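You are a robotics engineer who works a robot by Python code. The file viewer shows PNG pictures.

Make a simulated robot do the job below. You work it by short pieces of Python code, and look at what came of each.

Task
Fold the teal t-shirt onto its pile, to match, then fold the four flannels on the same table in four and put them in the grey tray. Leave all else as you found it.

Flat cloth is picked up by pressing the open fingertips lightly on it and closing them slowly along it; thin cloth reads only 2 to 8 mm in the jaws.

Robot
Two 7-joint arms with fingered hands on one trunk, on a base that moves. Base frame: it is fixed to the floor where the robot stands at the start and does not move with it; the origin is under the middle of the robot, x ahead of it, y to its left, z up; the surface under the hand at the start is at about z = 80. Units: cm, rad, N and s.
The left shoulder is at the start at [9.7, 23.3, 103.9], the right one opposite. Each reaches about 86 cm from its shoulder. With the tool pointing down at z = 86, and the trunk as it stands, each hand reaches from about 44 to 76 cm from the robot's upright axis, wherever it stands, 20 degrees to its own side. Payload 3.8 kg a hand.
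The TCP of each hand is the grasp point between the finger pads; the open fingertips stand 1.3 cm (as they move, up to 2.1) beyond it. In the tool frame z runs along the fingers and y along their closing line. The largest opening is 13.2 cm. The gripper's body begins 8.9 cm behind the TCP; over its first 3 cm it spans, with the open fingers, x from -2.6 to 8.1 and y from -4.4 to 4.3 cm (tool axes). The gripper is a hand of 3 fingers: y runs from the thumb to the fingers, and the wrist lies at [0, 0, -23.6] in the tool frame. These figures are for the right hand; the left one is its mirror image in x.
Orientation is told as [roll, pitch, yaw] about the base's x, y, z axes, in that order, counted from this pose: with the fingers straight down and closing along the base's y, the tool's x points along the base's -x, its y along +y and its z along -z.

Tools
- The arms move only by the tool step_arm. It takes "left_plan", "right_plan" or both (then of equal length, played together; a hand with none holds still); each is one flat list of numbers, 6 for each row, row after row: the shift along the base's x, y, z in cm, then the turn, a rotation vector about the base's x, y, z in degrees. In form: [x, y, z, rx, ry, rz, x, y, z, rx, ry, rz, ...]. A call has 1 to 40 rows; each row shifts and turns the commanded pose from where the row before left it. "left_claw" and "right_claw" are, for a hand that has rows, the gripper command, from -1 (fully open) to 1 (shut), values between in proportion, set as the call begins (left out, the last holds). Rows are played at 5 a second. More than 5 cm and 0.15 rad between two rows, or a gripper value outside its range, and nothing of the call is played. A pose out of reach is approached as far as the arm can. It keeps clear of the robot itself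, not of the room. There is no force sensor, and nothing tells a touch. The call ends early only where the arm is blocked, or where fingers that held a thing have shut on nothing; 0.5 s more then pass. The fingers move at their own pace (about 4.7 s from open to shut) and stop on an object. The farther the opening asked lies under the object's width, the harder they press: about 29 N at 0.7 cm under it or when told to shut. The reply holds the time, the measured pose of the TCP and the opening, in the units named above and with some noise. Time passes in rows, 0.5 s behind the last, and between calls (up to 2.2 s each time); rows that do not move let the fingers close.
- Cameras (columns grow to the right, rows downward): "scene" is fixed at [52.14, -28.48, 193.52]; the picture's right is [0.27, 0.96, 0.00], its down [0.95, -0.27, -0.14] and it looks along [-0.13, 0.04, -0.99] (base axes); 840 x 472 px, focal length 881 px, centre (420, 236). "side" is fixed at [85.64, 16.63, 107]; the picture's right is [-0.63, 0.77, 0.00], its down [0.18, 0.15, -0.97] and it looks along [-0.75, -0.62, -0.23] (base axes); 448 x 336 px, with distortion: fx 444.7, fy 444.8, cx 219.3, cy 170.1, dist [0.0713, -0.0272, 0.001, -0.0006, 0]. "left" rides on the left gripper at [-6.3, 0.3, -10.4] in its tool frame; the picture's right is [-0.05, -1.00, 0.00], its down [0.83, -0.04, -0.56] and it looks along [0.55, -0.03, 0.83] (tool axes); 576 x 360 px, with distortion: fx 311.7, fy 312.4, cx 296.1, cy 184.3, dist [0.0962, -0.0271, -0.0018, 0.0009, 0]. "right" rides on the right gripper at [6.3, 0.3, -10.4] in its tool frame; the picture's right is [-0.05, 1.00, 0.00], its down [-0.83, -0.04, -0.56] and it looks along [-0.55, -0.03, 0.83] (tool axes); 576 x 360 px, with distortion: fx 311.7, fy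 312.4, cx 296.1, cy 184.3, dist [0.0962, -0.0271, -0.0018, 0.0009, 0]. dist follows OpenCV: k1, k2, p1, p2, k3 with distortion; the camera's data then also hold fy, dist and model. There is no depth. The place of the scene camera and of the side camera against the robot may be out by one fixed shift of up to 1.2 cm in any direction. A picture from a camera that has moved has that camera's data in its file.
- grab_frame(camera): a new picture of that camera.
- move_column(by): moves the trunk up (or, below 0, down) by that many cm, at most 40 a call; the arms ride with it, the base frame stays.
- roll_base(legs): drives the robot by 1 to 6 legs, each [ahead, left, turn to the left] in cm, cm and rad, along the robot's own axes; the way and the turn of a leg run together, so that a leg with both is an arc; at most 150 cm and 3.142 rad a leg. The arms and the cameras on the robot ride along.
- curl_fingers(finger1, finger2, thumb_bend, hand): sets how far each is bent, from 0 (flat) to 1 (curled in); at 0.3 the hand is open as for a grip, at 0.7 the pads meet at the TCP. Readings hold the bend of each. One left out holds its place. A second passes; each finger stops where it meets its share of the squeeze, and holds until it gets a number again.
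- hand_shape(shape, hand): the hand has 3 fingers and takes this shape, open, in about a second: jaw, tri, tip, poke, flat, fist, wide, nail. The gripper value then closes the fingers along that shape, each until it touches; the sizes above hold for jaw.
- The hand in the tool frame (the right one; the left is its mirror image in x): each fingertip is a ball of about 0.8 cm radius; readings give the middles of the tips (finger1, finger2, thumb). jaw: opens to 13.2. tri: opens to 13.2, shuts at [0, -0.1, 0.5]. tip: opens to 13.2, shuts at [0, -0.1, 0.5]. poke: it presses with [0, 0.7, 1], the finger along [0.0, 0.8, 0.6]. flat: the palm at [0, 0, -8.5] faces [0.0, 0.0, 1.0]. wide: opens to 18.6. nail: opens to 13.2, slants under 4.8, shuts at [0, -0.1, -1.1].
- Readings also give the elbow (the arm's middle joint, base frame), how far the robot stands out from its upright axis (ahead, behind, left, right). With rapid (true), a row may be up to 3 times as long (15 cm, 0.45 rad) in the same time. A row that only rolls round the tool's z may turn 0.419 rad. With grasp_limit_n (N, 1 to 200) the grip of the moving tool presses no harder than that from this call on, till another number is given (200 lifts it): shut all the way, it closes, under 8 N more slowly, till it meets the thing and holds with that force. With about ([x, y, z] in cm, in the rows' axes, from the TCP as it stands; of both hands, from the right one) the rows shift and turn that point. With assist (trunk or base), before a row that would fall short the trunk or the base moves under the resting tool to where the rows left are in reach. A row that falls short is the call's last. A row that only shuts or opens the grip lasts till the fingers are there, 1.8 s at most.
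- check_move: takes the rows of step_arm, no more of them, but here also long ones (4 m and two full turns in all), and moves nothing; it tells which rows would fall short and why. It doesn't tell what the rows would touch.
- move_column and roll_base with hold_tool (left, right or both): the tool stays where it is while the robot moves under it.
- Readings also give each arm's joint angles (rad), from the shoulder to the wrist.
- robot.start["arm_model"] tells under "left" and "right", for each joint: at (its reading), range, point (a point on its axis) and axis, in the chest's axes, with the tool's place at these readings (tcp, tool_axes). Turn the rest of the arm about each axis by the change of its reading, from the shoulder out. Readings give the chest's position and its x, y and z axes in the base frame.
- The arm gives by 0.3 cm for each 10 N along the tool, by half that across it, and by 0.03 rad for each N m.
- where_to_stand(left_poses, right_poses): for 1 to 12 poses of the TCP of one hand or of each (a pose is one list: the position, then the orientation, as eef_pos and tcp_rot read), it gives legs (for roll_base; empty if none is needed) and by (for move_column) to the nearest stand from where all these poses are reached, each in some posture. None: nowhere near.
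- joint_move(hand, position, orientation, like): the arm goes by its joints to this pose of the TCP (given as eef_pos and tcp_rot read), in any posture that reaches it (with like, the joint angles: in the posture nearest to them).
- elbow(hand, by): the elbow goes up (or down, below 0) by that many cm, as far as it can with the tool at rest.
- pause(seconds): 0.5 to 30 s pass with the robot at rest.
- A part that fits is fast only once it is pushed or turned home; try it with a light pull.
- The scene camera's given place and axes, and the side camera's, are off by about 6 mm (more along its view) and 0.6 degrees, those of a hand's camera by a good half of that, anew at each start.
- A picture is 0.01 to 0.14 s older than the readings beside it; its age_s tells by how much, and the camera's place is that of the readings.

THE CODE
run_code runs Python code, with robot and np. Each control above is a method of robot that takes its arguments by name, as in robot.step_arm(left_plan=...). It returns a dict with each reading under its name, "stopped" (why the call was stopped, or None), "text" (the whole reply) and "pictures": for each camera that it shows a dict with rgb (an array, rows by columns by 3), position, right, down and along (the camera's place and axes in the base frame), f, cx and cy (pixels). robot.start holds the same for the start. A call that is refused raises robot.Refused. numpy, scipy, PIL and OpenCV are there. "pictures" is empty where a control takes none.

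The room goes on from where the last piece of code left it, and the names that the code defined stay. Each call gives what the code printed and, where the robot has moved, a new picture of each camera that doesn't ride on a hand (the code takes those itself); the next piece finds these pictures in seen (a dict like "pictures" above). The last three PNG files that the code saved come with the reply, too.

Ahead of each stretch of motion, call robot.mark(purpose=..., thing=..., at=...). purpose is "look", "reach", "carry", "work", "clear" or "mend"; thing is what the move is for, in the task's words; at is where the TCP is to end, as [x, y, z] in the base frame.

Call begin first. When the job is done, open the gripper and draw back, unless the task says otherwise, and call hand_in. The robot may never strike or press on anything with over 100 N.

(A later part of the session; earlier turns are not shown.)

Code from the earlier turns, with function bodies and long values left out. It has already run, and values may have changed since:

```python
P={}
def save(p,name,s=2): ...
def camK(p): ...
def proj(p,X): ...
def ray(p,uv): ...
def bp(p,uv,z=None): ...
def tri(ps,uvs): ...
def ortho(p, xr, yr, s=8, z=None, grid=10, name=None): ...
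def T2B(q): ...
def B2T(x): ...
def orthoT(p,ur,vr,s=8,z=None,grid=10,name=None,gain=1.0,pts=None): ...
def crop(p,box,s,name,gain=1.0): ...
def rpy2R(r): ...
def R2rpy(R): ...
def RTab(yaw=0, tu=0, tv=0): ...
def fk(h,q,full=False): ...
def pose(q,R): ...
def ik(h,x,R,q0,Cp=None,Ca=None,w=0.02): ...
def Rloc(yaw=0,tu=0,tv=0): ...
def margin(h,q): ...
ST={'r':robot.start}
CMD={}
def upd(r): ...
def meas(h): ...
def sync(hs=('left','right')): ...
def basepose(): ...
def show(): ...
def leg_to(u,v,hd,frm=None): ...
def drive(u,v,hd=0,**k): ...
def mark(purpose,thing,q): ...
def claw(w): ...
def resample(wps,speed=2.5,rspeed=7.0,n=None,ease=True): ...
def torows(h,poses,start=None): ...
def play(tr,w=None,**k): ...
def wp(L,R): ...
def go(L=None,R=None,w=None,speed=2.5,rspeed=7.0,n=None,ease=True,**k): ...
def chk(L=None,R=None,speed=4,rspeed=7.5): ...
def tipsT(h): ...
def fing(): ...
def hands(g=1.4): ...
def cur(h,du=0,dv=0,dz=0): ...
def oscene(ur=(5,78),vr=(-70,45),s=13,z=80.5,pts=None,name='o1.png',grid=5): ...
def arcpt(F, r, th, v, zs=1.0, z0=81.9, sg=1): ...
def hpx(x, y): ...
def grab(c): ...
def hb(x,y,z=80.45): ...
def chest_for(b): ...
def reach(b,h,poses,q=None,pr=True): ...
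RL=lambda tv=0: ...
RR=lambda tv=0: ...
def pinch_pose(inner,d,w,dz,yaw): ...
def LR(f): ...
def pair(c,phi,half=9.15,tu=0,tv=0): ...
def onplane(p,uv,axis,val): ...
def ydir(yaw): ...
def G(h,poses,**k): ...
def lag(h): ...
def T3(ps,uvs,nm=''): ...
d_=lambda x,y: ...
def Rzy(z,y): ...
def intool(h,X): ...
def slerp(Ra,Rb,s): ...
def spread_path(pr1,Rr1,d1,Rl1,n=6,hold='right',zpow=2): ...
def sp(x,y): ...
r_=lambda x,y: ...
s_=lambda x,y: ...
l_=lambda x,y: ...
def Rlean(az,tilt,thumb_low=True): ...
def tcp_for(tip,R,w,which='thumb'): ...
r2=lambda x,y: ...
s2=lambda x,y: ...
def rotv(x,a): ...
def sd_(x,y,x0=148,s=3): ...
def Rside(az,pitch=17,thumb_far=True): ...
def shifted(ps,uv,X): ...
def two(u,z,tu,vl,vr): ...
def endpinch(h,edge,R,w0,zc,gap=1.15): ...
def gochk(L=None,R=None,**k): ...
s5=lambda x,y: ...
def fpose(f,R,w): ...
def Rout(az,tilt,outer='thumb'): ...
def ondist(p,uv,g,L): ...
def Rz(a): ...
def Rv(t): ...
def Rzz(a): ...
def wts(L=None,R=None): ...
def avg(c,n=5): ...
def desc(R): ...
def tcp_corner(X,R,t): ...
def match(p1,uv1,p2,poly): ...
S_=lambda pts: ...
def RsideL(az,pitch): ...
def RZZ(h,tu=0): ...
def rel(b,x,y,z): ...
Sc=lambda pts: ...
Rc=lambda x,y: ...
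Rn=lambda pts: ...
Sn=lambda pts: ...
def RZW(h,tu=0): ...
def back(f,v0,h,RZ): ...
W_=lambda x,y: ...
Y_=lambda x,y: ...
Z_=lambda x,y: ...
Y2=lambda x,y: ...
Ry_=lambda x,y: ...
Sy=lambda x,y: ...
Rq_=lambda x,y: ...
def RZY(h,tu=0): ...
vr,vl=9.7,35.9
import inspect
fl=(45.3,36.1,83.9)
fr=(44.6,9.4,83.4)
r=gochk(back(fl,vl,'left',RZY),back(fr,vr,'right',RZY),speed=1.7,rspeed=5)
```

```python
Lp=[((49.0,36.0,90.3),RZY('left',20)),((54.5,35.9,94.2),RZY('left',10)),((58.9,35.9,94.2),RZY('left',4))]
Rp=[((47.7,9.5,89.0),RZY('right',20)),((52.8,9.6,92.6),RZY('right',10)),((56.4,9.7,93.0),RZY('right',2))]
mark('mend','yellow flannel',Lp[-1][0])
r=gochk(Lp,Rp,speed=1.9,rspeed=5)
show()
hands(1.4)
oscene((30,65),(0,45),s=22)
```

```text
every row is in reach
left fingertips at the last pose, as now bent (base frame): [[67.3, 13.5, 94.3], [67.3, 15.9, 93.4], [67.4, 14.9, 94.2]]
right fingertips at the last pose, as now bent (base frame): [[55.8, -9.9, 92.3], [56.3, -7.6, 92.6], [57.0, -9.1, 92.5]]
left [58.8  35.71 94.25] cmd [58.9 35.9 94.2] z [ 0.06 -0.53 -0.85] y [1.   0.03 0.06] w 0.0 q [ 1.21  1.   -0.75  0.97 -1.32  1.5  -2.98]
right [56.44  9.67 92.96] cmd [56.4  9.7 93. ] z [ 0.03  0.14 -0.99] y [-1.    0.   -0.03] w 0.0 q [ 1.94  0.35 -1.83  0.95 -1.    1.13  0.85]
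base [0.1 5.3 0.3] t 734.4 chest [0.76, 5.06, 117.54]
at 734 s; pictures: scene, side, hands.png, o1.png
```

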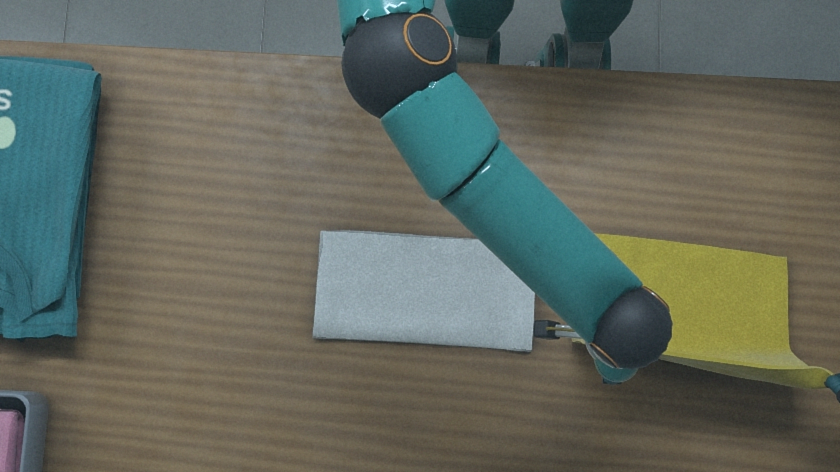

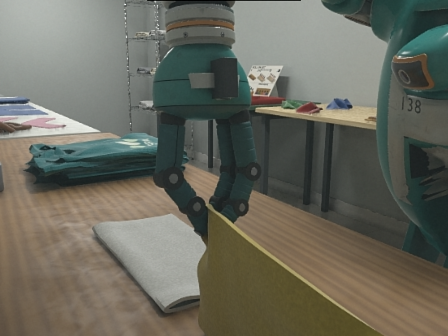

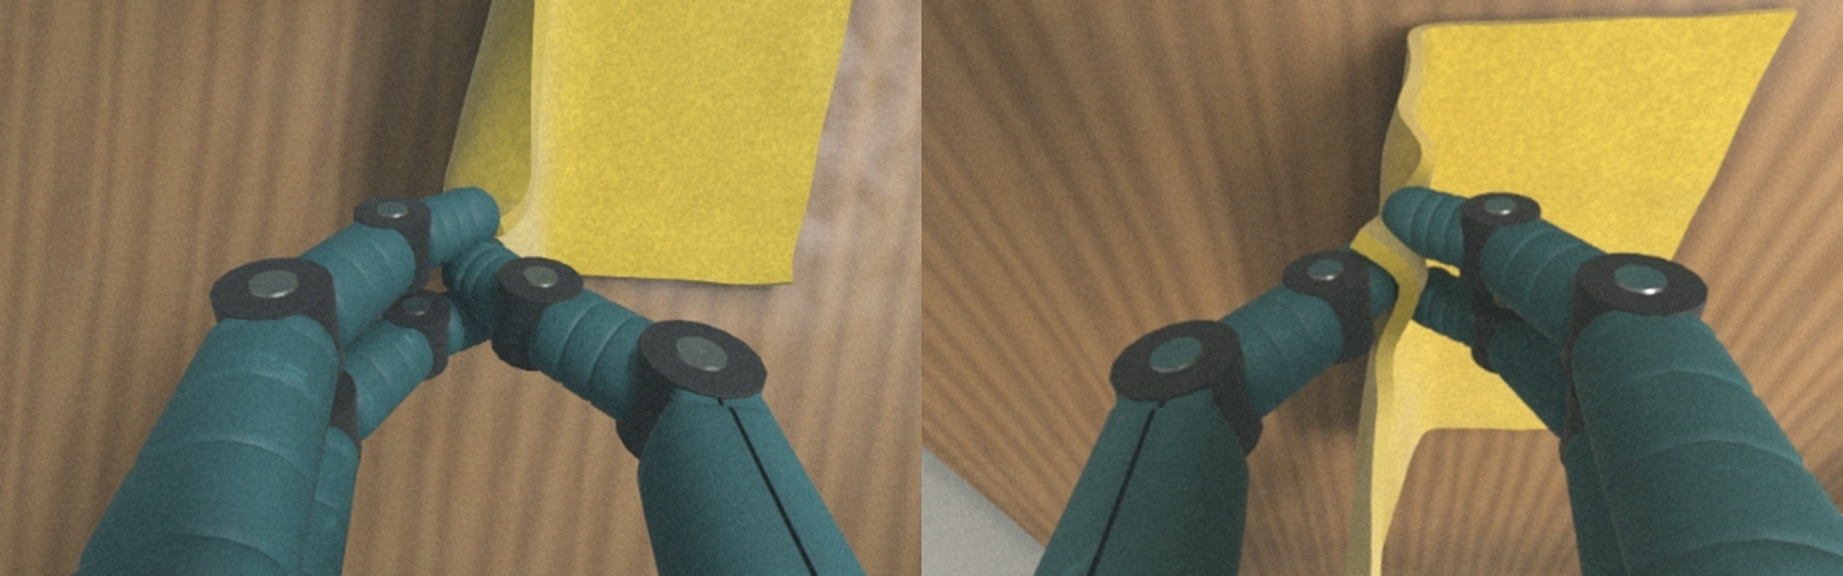

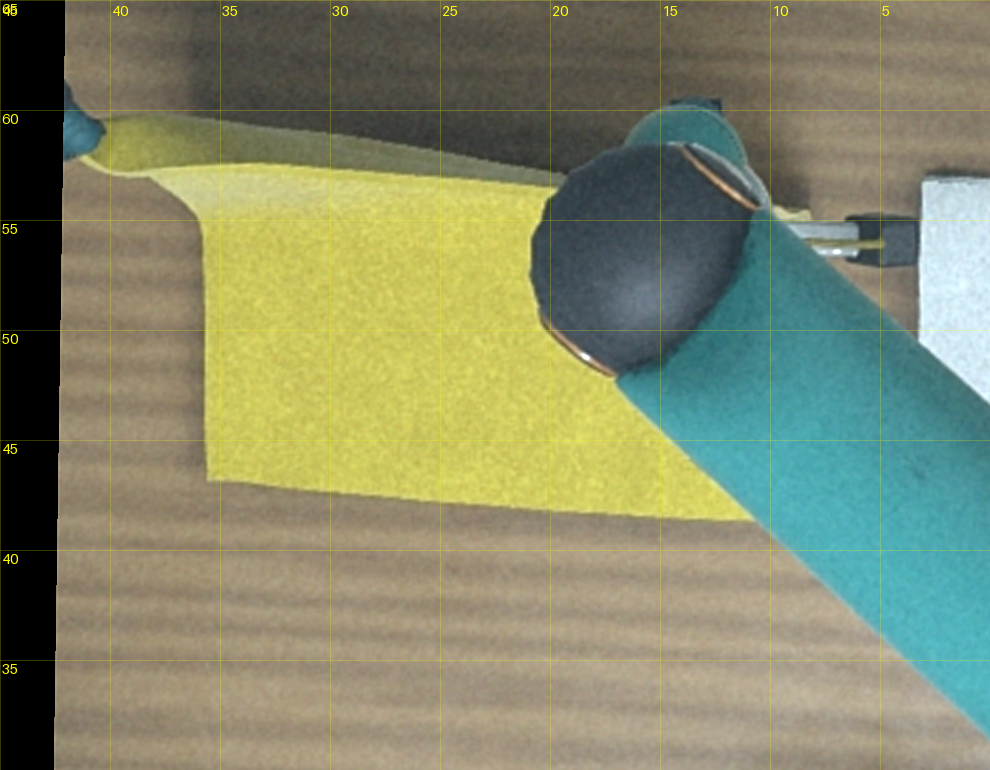

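```python
pl=avg('left',4); ps=avg('scene',4); pd=avg('side',4)
crop(pl,(250,80,400,200),7,'c1.png',1.5)
crop(ps,(700,300,840,420),7,'c2.png',1.8)
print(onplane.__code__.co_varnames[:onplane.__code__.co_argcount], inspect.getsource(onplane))
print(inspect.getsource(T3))
for c in ['left','side','scene']:
    print(c,B2T(np.array(P[c]['position']))) 
```

```text
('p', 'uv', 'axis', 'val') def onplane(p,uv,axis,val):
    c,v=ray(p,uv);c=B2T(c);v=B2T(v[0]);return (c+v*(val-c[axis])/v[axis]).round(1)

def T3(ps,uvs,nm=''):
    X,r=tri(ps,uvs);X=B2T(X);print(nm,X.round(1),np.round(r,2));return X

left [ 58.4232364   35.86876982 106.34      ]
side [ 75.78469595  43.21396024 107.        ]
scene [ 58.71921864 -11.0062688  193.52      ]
at 734 s; pictures: c1.png, c2.png
```

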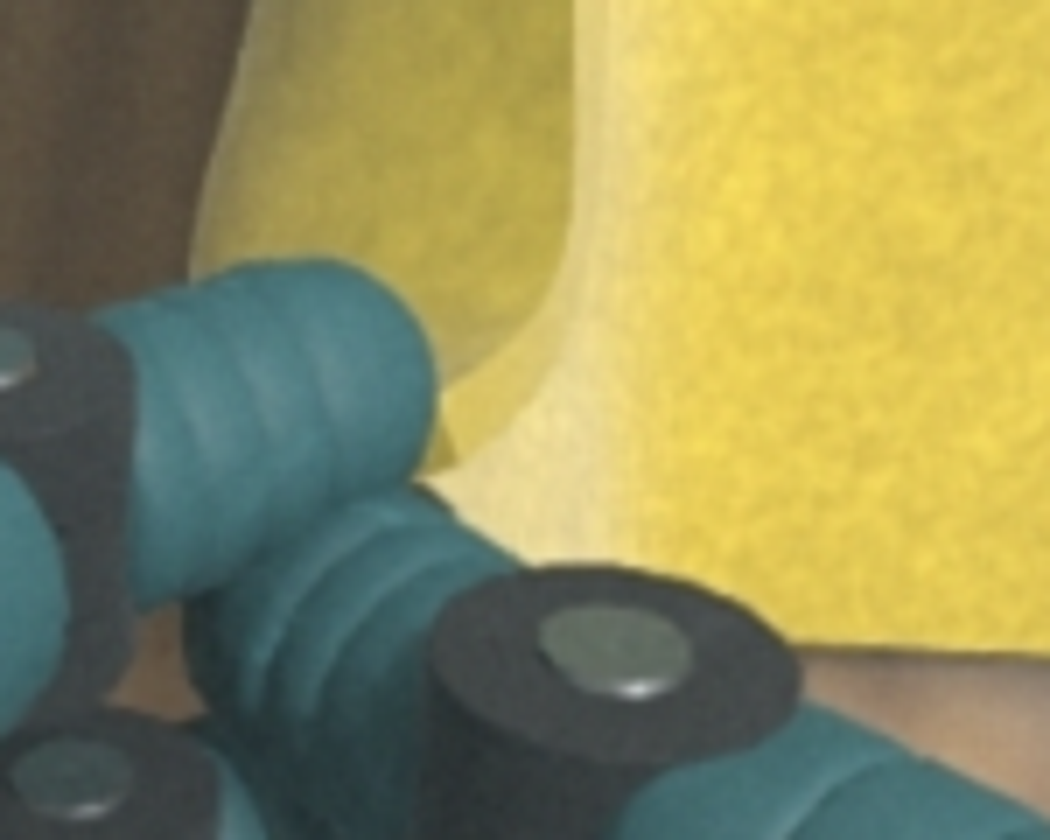

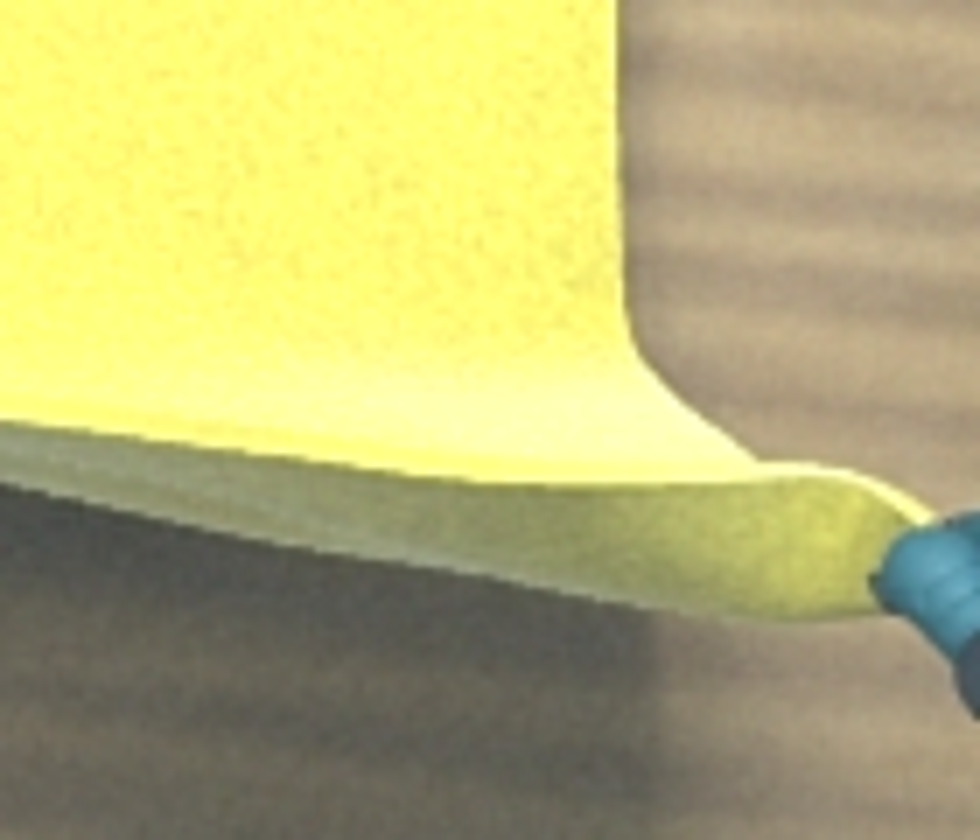

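```python
print(tipsT('left') if tipsT.__code__.co_argcount else tipsT())
for uv in [(833.6,374.6),(835,376),(837,378)]:
    T3([pl,ps],[(314.3,146.4),uv],'corner')
# top edge extreme: left cam x=333 ; scene line
for y in [0,40,80,115]:
    c,v=ray(pl,(333.5,y));c=B2T(c);v=B2T(v[0])
    print(y,[ (c+v*(z-c[2])/v[2]).round(1).tolist() for z in (94,92,90,88)])
for uv in [(209,208),(250,243),(300,285),(365,335)]:
    print(uv,[onplane(pd,uv,0,u).tolist() for u in (56,57)])
for uv in [(700,360),(740,365),(780,369),(815,367),(825,370)]:
    print(uv,[onplane(ps,uv,2,z).tolist() for z in (90,94)])
print('bulge')
for uv in [(700,369),(740,378),(790,386),(812,389),(825,388)]:
    print(uv,[onplane(ps,uv,2,z).tolist() for z in (86,90,93)])
for uv in [(277,118),(281,102),(286,80),(306,0)]:
    print(uv,[onplane(pl,uv,2,z).tolist() for z in (86,90,93)])
```

```text
[[59.38209294 34.37730488 94.32411726]
 [58.69168346 36.62703464 93.41052503]
 [58.96759535 35.68042108 94.19969889]]
Traceback (most recent call last):
  File "code66", line 3, in T3
    X,r=tri(ps,uvs);X=B2T(X);print(nm,X.round(1),np.round(r,2));return X
        ~~~^^^^^^^^
  File "code2", line 35, in tri
    c,v=ray(p,uv);v=v[0];M=np.eye(3)-np.outer(v,v);A+=M;b+=M@c;rs.append((c,M))
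        ~~~^^^^^^
  File "code2", line 22, in ray
    K,d,R,c=camK(p)
            ~~~~^^^
  File "code2", line 6, in camK
    K=np.array([[p['f'],0,p['cx']],[0,p.get('fy',p['f']),p['cy']],[0,0,1.]])
                 ~^^^^^
IndexError: only integers, slices (`:`), ellipsis (`...`), numpy.newaxis (`None`) and integer or boolean arrays are valid indices
at 734 s; pictures: none, as the robot has not moved
```

```python
pl,ps,pd=P['left'],P['scene'],P['side']
for uv in [(833.6,374.6),(835,376),(837,378)]:
    T3([pl,ps],[(314.3,146.4),uv],'corner')
for y in [0,40,80,115]:
    c,v=ray(pl,(333.5,y));c=B2T(c);v=B2T(v[0])
    print(y,[ (c+v*(z-c[2])/v[2]).round(1).tolist() for z in (94,92,90,88)])
for uv in [(209,208),(250,243),(300,285),(365,335)]:
    print(uv,[onplane(pd,uv,0,u).tolist() for u in (56,57)])
for uv in [(700,360),(740,365),(780,369),(815,367),(825,370)]:
    print(uv,[onplane(ps,uv,2,z).tolist() for z in (90,94)])
print('bulge')
for uv in [(700,369),(740,378),(790,386),(812,389),(825,388)]:
    print(uv,[onplane(ps,uv,2,z).tolist() for z in (86,90,93)])
for uv in [(277,118),(281,102),(286,80),(306,0)]:
    print(uv,[onplane(pl,uv,2,z).tolist() for z in (86,90,93)])
```

```text
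corner [58.1 34.8 94.8] [0.06 0.06]
corner [58.2 34.8 95.1] [0.01 0.01]
corner [58.3 34.9 95.5] [0.11 0.11]
0 [[57.9, 29.2, 94.0], [57.8, 28.2, 92.0], [57.7, 27.1, 90.0], [57.6, 26.0, 88.0]]
40 [[57.7, 30.7, 94.0], [57.6, 29.8, 92.0], [57.5, 29.0, 90.0], [57.4, 28.1, 88.0]]
80 [[57.6, 32.1, 94.0], [57.5, 31.5, 92.0], [57.3, 30.9, 90.0], [57.2, 30.3, 88.0]]
115 [[57.5, 33.5, 94.0], [57.3, 33.1, 92.0], [57.2, 32.7, 90.0], [57.0, 32.3, 88.0]]
(209, 208) [[56.0, 9.6, 94.2], [57.0, 11.3, 94.9]]
(250, 243) [[56.0, 16.1, 93.1], [57.0, 17.5, 93.8]]
(300, 285) [[56.0, 22.0, 92.1], [57.0, 23.1, 92.9]]
(365, 335) [[56.0, 27.7, 91.5], [57.0, 28.4, 92.2]]
(700, 360) [[57.1, 21.5, 90.0], [57.2, 20.3, 94.0]]
(740, 365) [[57.5, 26.2, 90.0], [57.5, 24.8, 94.0]]
(780, 369) [[57.7, 30.8, 90.0], [57.7, 29.2, 94.0]]
(815, 367) [[57.2, 34.9, 90.0], [57.3, 33.1, 94.0]]
(825, 370) [[57.5, 36.1, 90.0], [57.6, 34.2, 94.0]]
bulge
(700, 369) [[58.1, 22.8, 86.0], [58.1, 21.5, 90.0], [58.2, 20.6, 93.0]]
(740, 378) [[59.0, 27.6, 86.0], [58.9, 26.2, 90.0], [58.9, 25.1, 93.0]]
(790, 386) [[59.6, 33.6, 86.0], [59.6, 32.0, 90.0], [59.5, 30.7, 93.0]]
(812, 389) [[59.8, 36.3, 86.0], [59.8, 34.5, 90.0], [59.8, 33.2, 93.0]]
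(825, 388) [[59.6, 37.8, 86.0], [59.6, 36.0, 90.0], [59.6, 34.7, 93.0]]
(277, 118) [[60.5, 32.3, 86.0], [60.1, 33.0, 90.0], [59.8, 33.5, 93.0]]
(281, 102) [[60.3, 31.3, 86.0], [60.0, 32.2, 90.0], [59.7, 32.9, 93.0]]
(286, 80) [[60.1, 29.9, 86.0], [59.8, 31.1, 90.0], [59.5, 32.0, 93.0]]
(306, 0) [[59.2, 25.0, 86.0], [59.1, 27.2, 90.0], [58.9, 28.8, 93.0]]
at 734 s; pictures: none, as the robot has not moved
```

```python
mark('work','yellow flannel',(58.7,35.9,92.3))
r=gochk([((58.7,35.9,92.3),RZY('left',4))],None,speed=1.0)
show()
hands(1.4)
oscene((30,65),(0,45),s=22)
```

```text
every row is in reach
left fingertips at the last pose, as now bent (base frame): [[67.1, 13.6, 92.4], [67.1, 16.0, 91.5], [67.2, 15.0, 92.3]]
left [58.62 35.7  92.36] cmd [58.7 35.9 92.3] z [ 0.06 -0.53 -0.85] y [1.   0.03 0.06] w 0.0 q [ 1.18  0.99 -0.75  0.97 -1.33  1.48 -3.  ]
right [56.46  9.62 92.96] cmd [56.4  9.7 93. ] z [ 0.03  0.14 -0.99] y [-1.    0.   -0.03] w 0.0 q [ 1.94  0.35 -1.83  0.95 -1.    1.13  0.85]
base [0.1 5.3 0.3] t 735.9 chest [0.76, 5.06, 117.54]
at 736 s; pictures: scene, side, hands.png, o1.png
```

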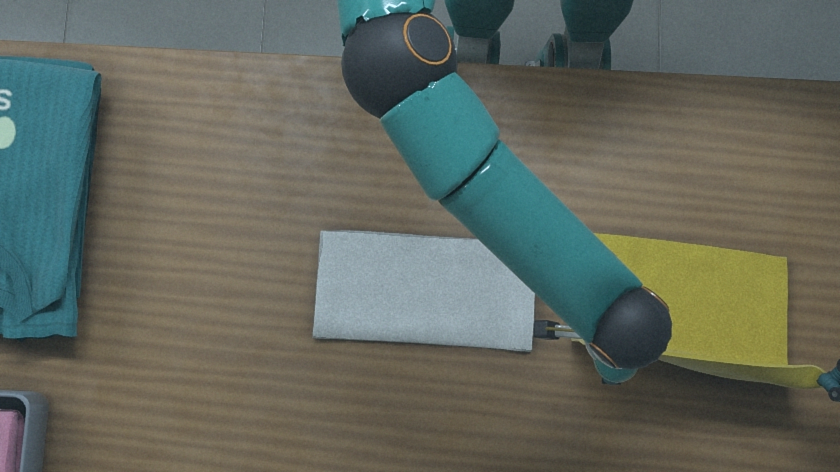

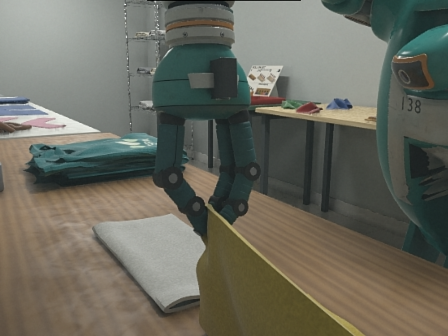

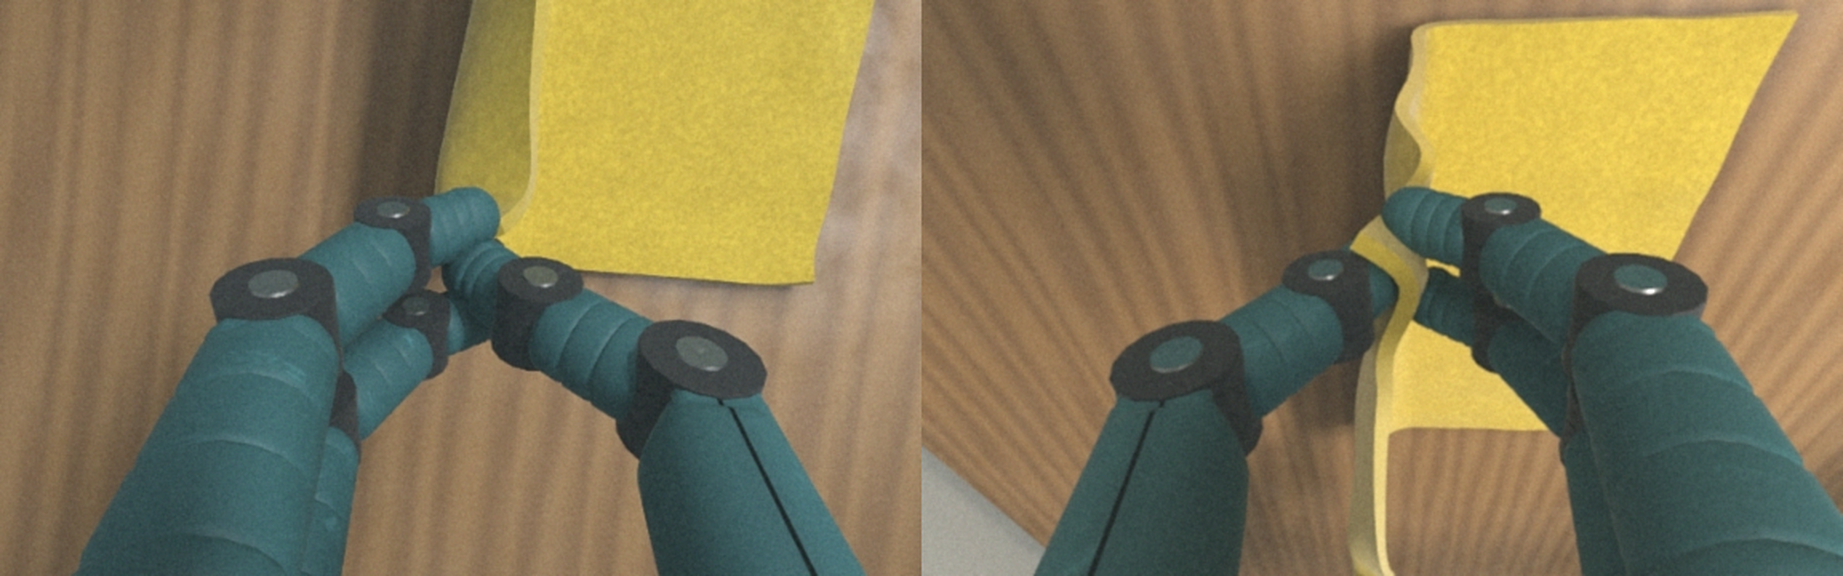

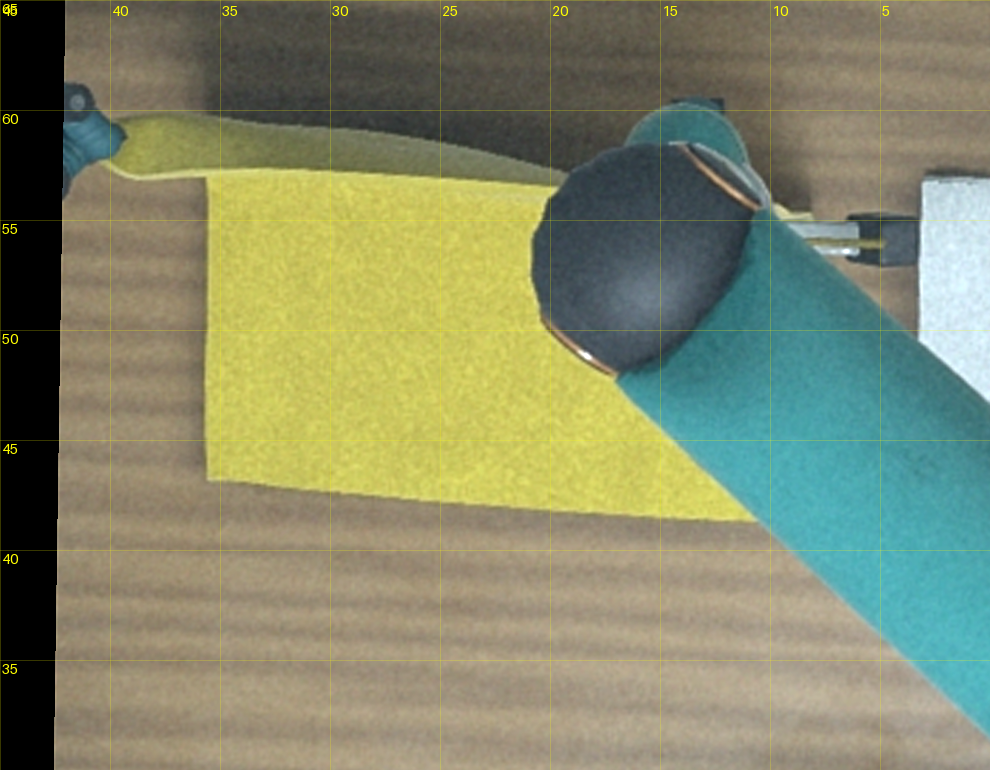

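```python
fl=(46.2,36.1,83.8);fr=(44.7,9.4,83.4)
Lp=[((55.6,36.0,92.1),RZY('left',12)),((49.6,36.1,89.0),RZY('left',22)),(fl,RZY('left',30))]
mark('work','yellow flannel',fr)
r=gochk(Lp,back(fr,vr,'right',RZY),speed=1.7,rspeed=5)
show()
hands(1.4)
oscene((30,65),(0,45),s=22)
```

```text
every row is in reach
left fingertips at the last pose, as now bent (base frame): [[55.2, 17.8, 84.1], [55.7, 20.1, 83.0], [55.4, 19.2, 83.9]]
right fingertips at the last pose, as now bent (base frame): [[45.0, -6.6, 82.6], [45.3, -4.2, 82.7], [46.0, -5.7, 83.2]]
left [46.13 35.83 83.81] cmd [46.2 36.1 83.8] z [ 0.43 -0.53 -0.73] y [0.87 0.03 0.49] w 0.0 q [ 0.38  1.33 -0.5   1.84 -1.45  0.68 -3.01]
right [44.68  9.42 83.36] cmd [44.7  9.4 83.4] z [ 0.49  0.14 -0.86] y [-0.87 -0.   -0.5 ] w 0.0 q [ 2.1   0.3  -2.18  1.87 -2.26  0.78  2.41]
base [0.1 5.3 0.3] t 739.0 chest [0.89, 5.01, 117.4]
at 739 s; pictures: scene, side, hands.png, o1.png
```

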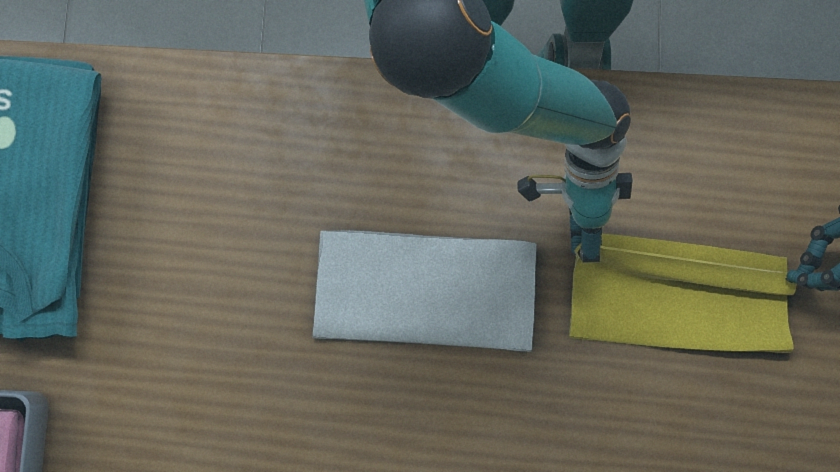

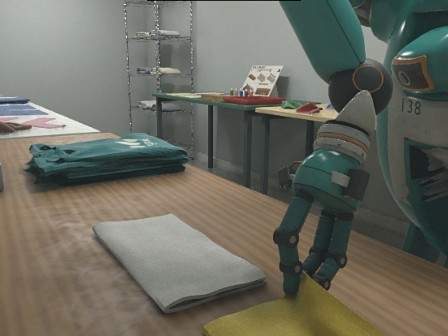

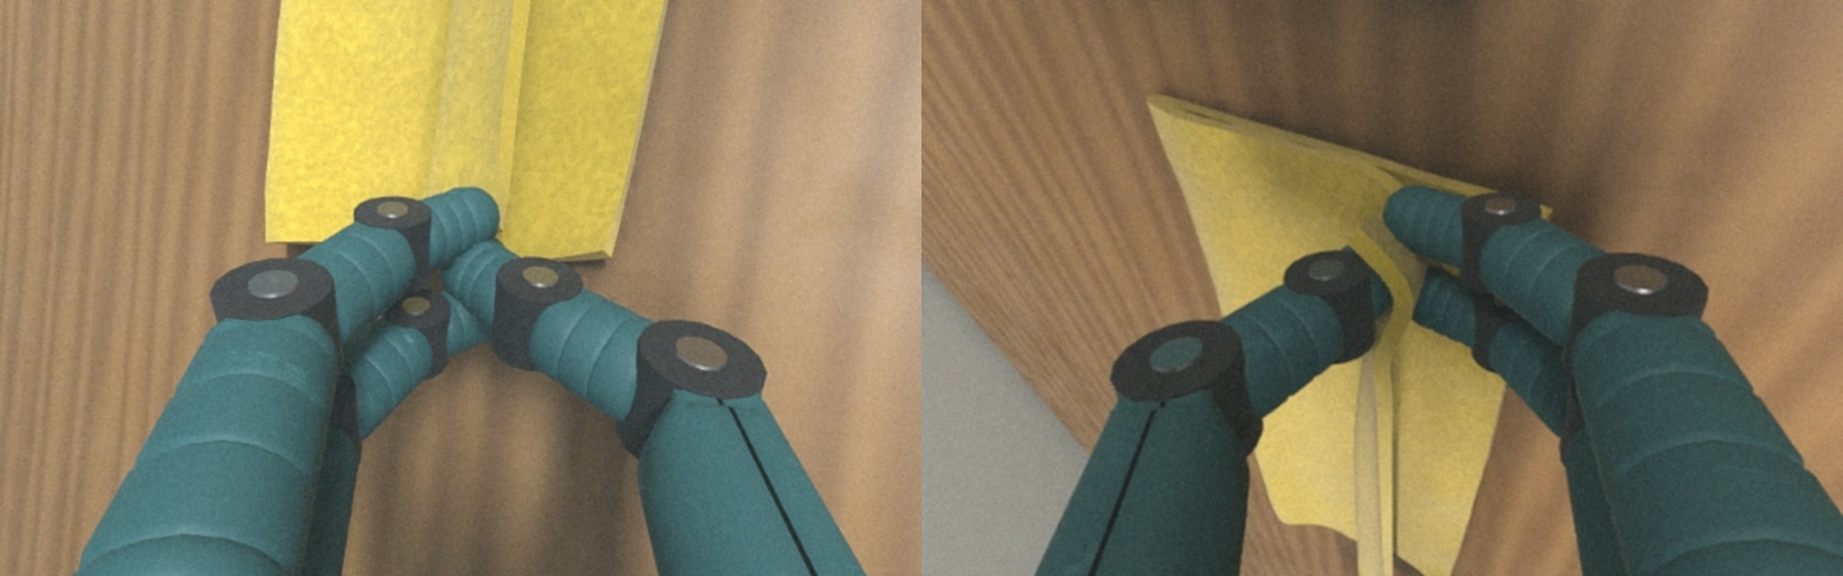

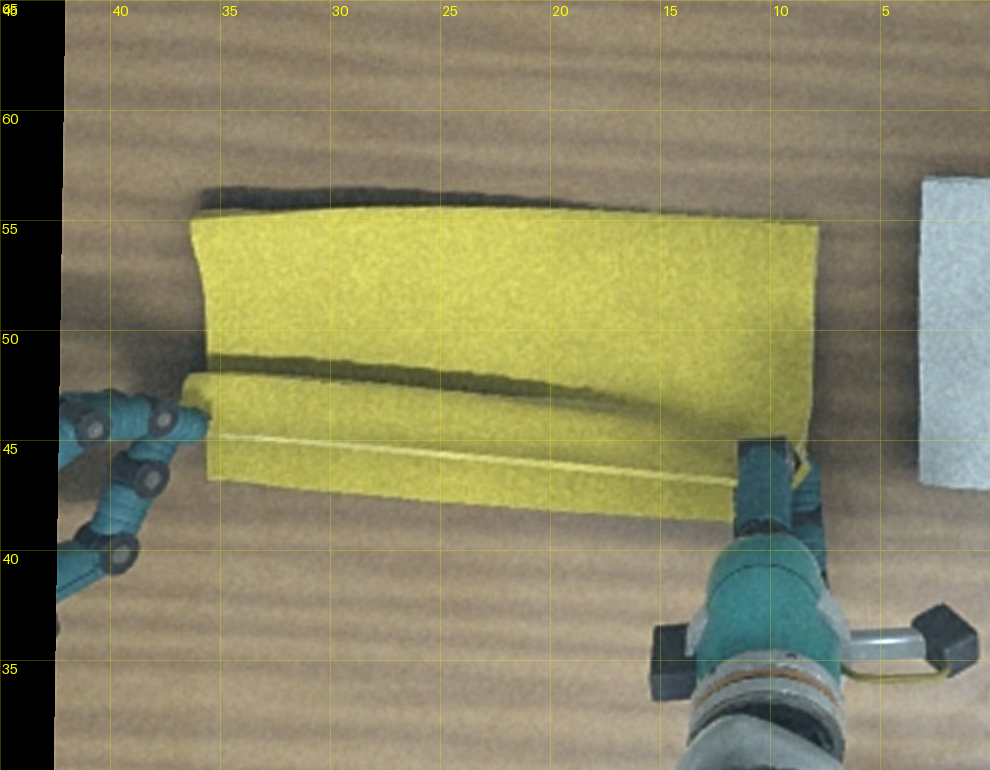

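```python
mark('work','yellow flannel',(44.9,36.1,83.0))
r=gochk([((44.9,36.1,83.0),RZY('left',32))],None,speed=0.8)
hands(1.4)
oscene((30,65),(0,45),s=22)
show()
```

```text
every row is in reach
left fingertips at the last pose, as now bent (base frame): [[54.0, 18.3, 83.3], [54.5, 20.5, 82.2], [54.2, 19.6, 83.1]]
left [44.83 35.87 82.99] cmd [44.9 36.1 83. ] z [ 0.45 -0.53 -0.72] y [0.86 0.03 0.51] w 0.0 q [ 0.24  1.25 -0.35  1.87 -1.56  0.73 -3.01]
right [44.7   9.4  83.37] cmd [44.7  9.4 83.4] z [ 0.49  0.14 -0.86] y [-0.87 -0.   -0.5 ] w 0.0 q [ 2.09  0.3  -2.18  1.87 -2.26  0.77  2.4 ]
base [0.1 5.3 0.3] t 740.5 chest [0.8, 5.04, 117.49]
at 741 s; pictures: scene, side, hands.png, o1.png
```

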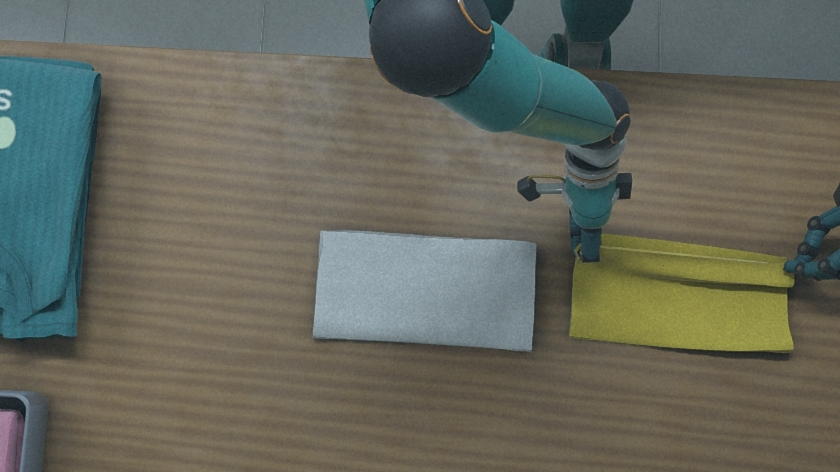

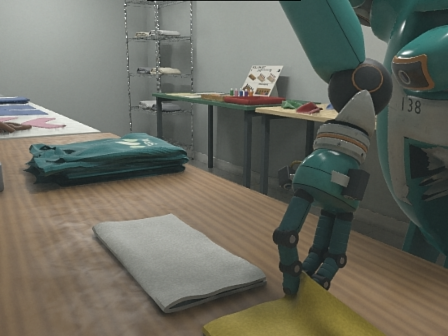

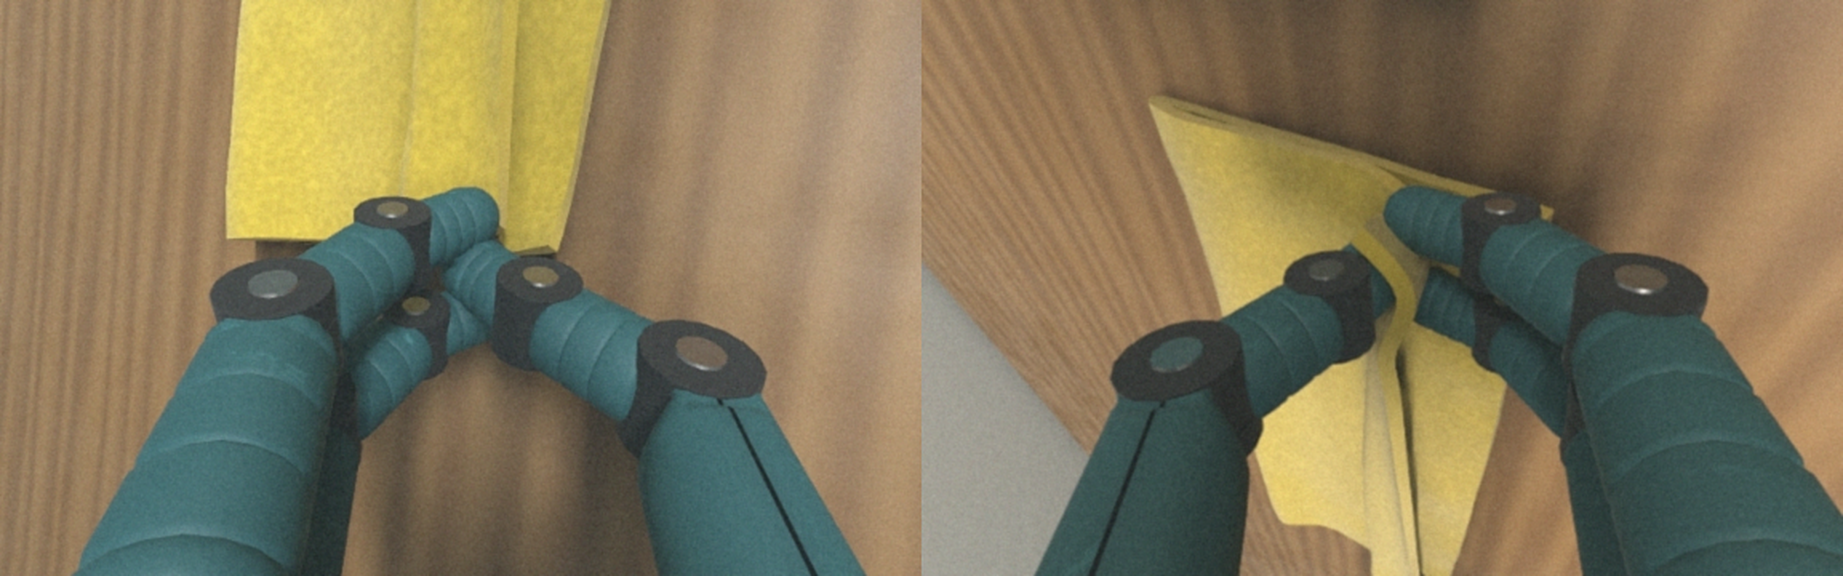

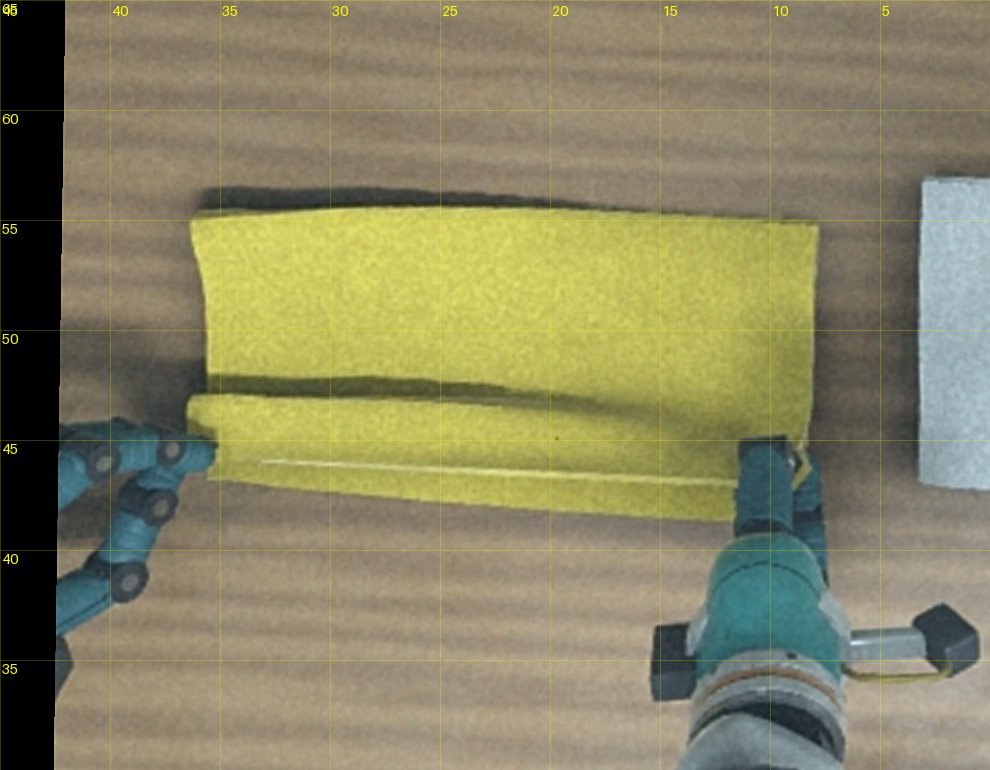

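```python
mark('clear','yellow flannel',cur('right',-3.5,0,3.4))
go([(cur('left',-0.3,0.2,0.4),CMD['left'][1])],[(cur('right',0,0,0.4),CMD['right'][1])],w=3.5,n=5)
go([(cur('left',-3.0,2.0,3.5),CMD['left'][1])],[(cur('right',-3.5,0,3.2),CMD['right'][1])],speed=1.8)
hands(1.4)
oscene((30,65),(0,45),s=22)
show()
```

```text
left [42.55 37.36 85.66] cmd [41.6 38.3 86.9] z [ 0.45 -0.53 -0.72] y [0.86 0.03 0.51] w 3.51 q [ 0.09  1.24 -0.13  1.95 -1.55  0.83 -3.02]
right [41.59  9.26 86.61] cmd [41.2  9.4 87. ] z [ 0.49  0.14 -0.86] y [-0.87 -0.   -0.5 ] w 3.57 q [ 2.16  0.34 -2.13  2.01 -2.23  0.84  2.45]
base [0.1 5.3 0.3] t 743.6 chest [0.8, 5.04, 117.53]
at 744 s; pictures: scene, side, hands.png, o1.png
```

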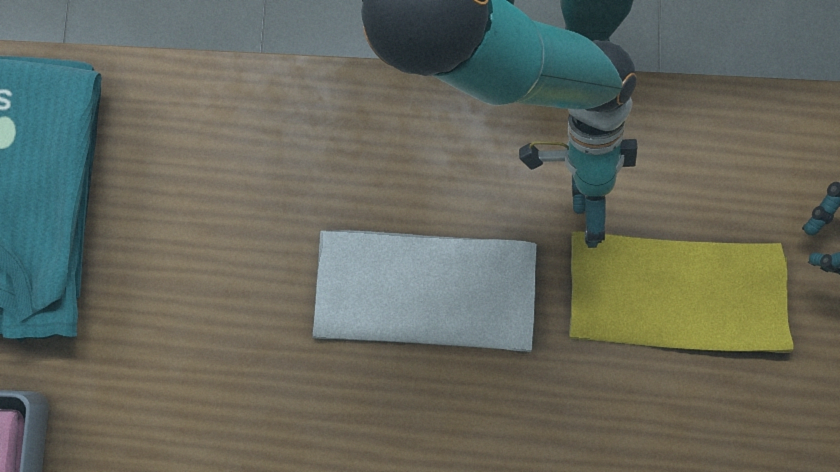

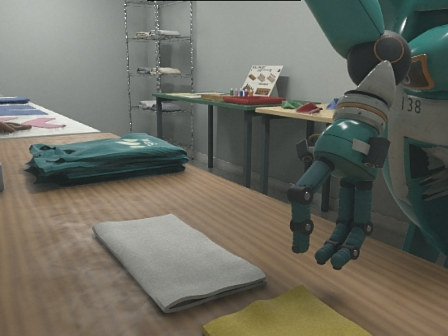

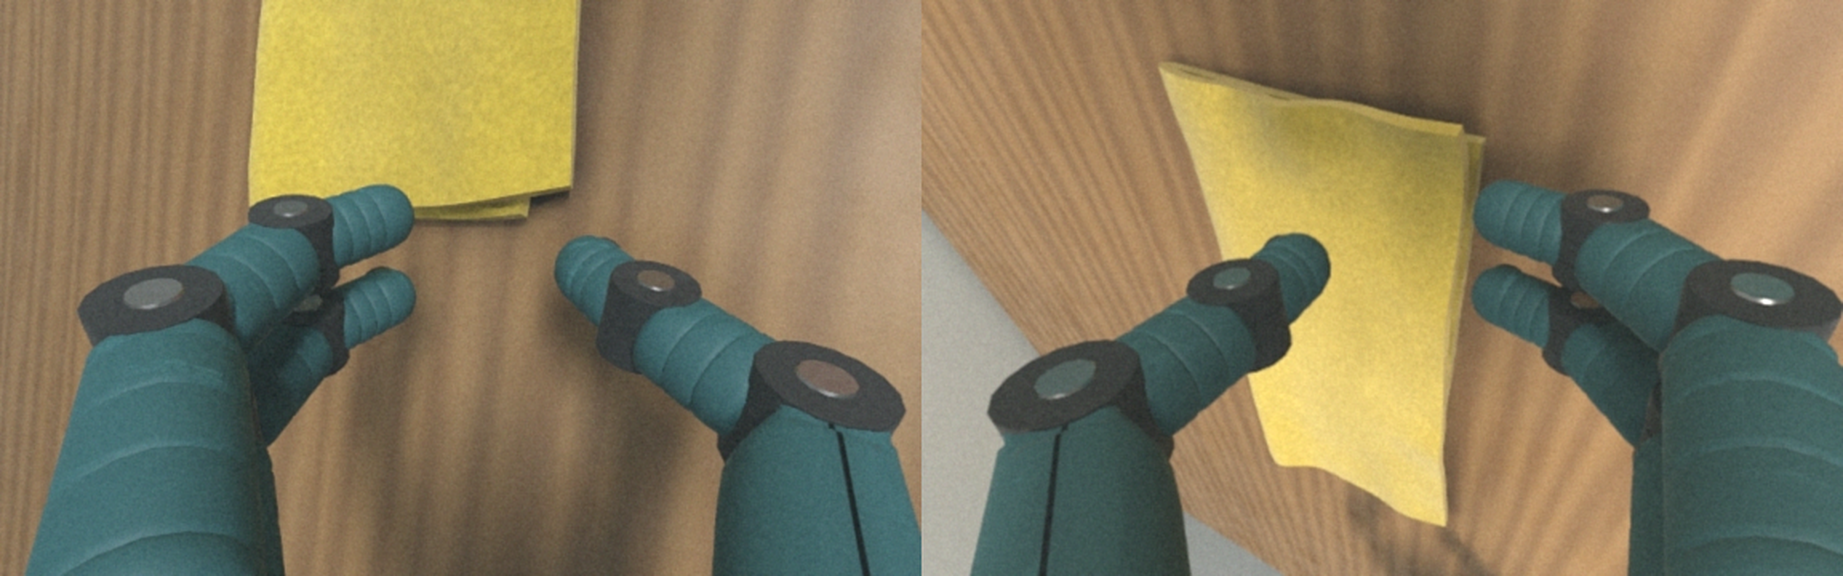

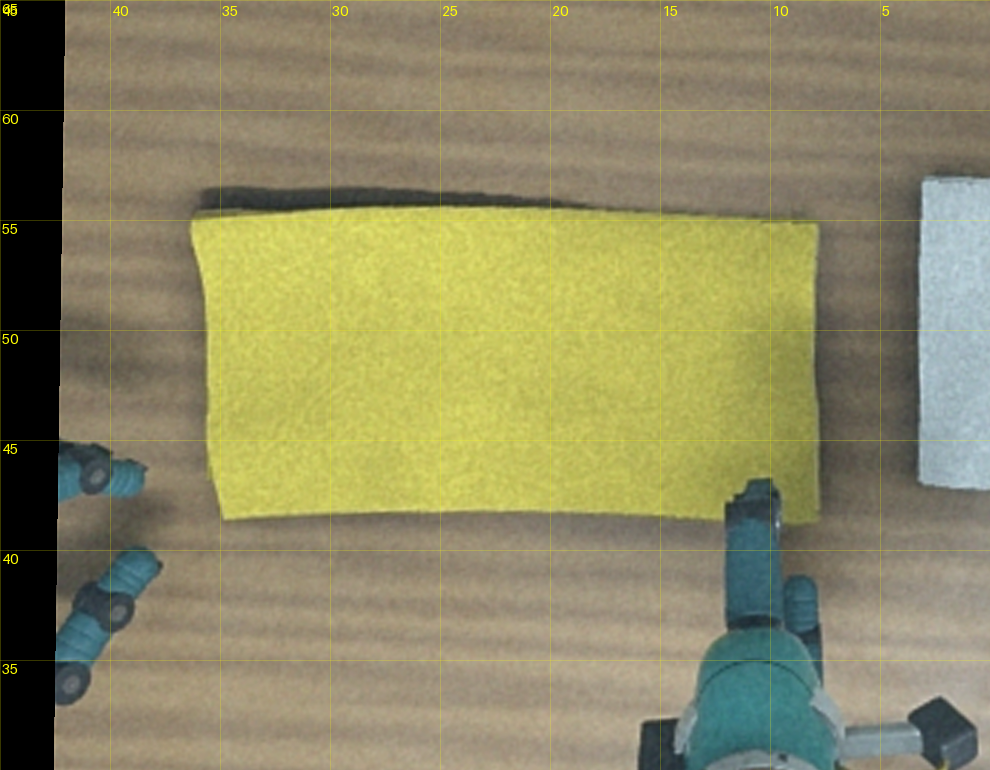

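```python
print(CMD['left'][0],CMD['right'][0])
oscene((35,62),(-30,42),s=20,z=80.6)
print('L corners',hb(570,188,80.8),hb(527,218,80.4),hb(250,200,81.5))
print('R corners',hb(1160,63,80.5),hb(1462,128,80.6),hb(1484,140,80.3),hb(1445,526,80.5))
```

```text
[41.6 38.3 86.9] [41.2  9.4 87. ]
L corners [41.94 34.43 80.8 ] [43.51 35.31 80.4 ] [56.33 34.8  81.5 ]
R corners [55.89  8.08 80.5 ] [42.54  8.29 80.6 ] [41.9  8.7 80.3] [42.74 36.71 80.5 ]
at 744 s; pictures: o1.png
```

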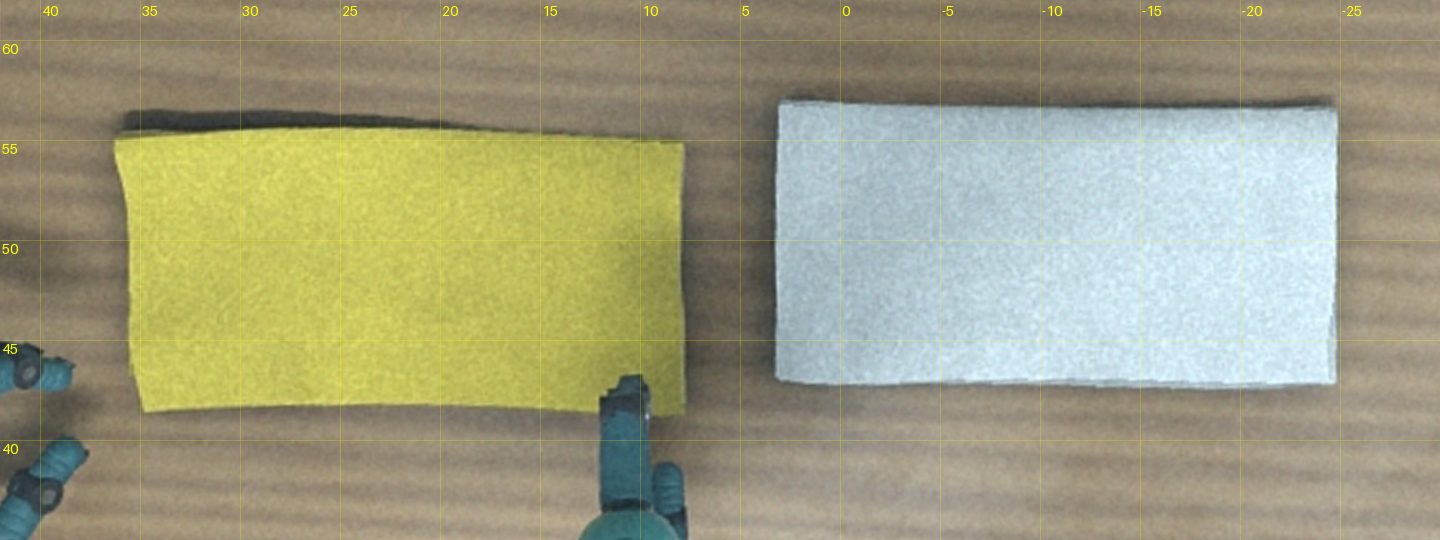

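```python
print(ST['r']['text'][:600])
upd(robot.pause(0.5));show()
cw=np.array([50.4,-11.1]);cy=np.array([48.9,21.35])
reach((0.1,5.3,0.3),'left',[((45,31,90),RTab(-50,15,-15)),((cy[0],cy[1],88),RTab(0)),((cy[0],cy[1],81.8),RTab(0)),((cy[0],cy[1],107.5),RTab(0,15))])
reach((0.1,5.3,0.3),'right',[((45,0,90),RTab(50,15,0)),((cw[0],cw[1],88),RTab(0)),((cw[0],cw[1],81.8),RTab(0)),((cw[0],cw[1],107.5),RTab(0,15))]);
```

```text
time_s: 743.6
left_eef_pos: [52.28, 21.74, 85.66]
left_tcp_rot: [0.616, -0.485, -2.182]
left_gripper_width: 3.51
left_shape: jaw
left_bend: [0.59, 0.59, 0.59]
left_fingertips: [[-1.24, 2.62, 0.44], [1.14, 2.49, 0.46], [0.0, -2.65, 0.37]]
left_joint angles: [0.089, 1.239, -0.129, 1.953, -1.553, 0.829, -3.018]
left_elbow: [22.79, 55.2, 106.0]
left hand out of reach, approached as far as the arm can: row 4 (row 4: joint 7 at its end (1 is at the shoulder); short by 1.2 cm and 0.0 rad)
right_eef_pos: [42.36, -4.56, 86.61]
right_tcp_rot: [-0.525, -0.124, 1.316]
right_gripper_width: 3.57
right_shape
Traceback (most recent call last):
  File "code236", line 2, in <module>
    upd(robot.pause(0.5));show()
        ~~~~~~~~~~~^^^^^
TypeError: Robot.__getattr__.<locals>.call() takes 0 positional arguments but 1 was given
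at 744 s; pictures: none, as the robot has not moved
```

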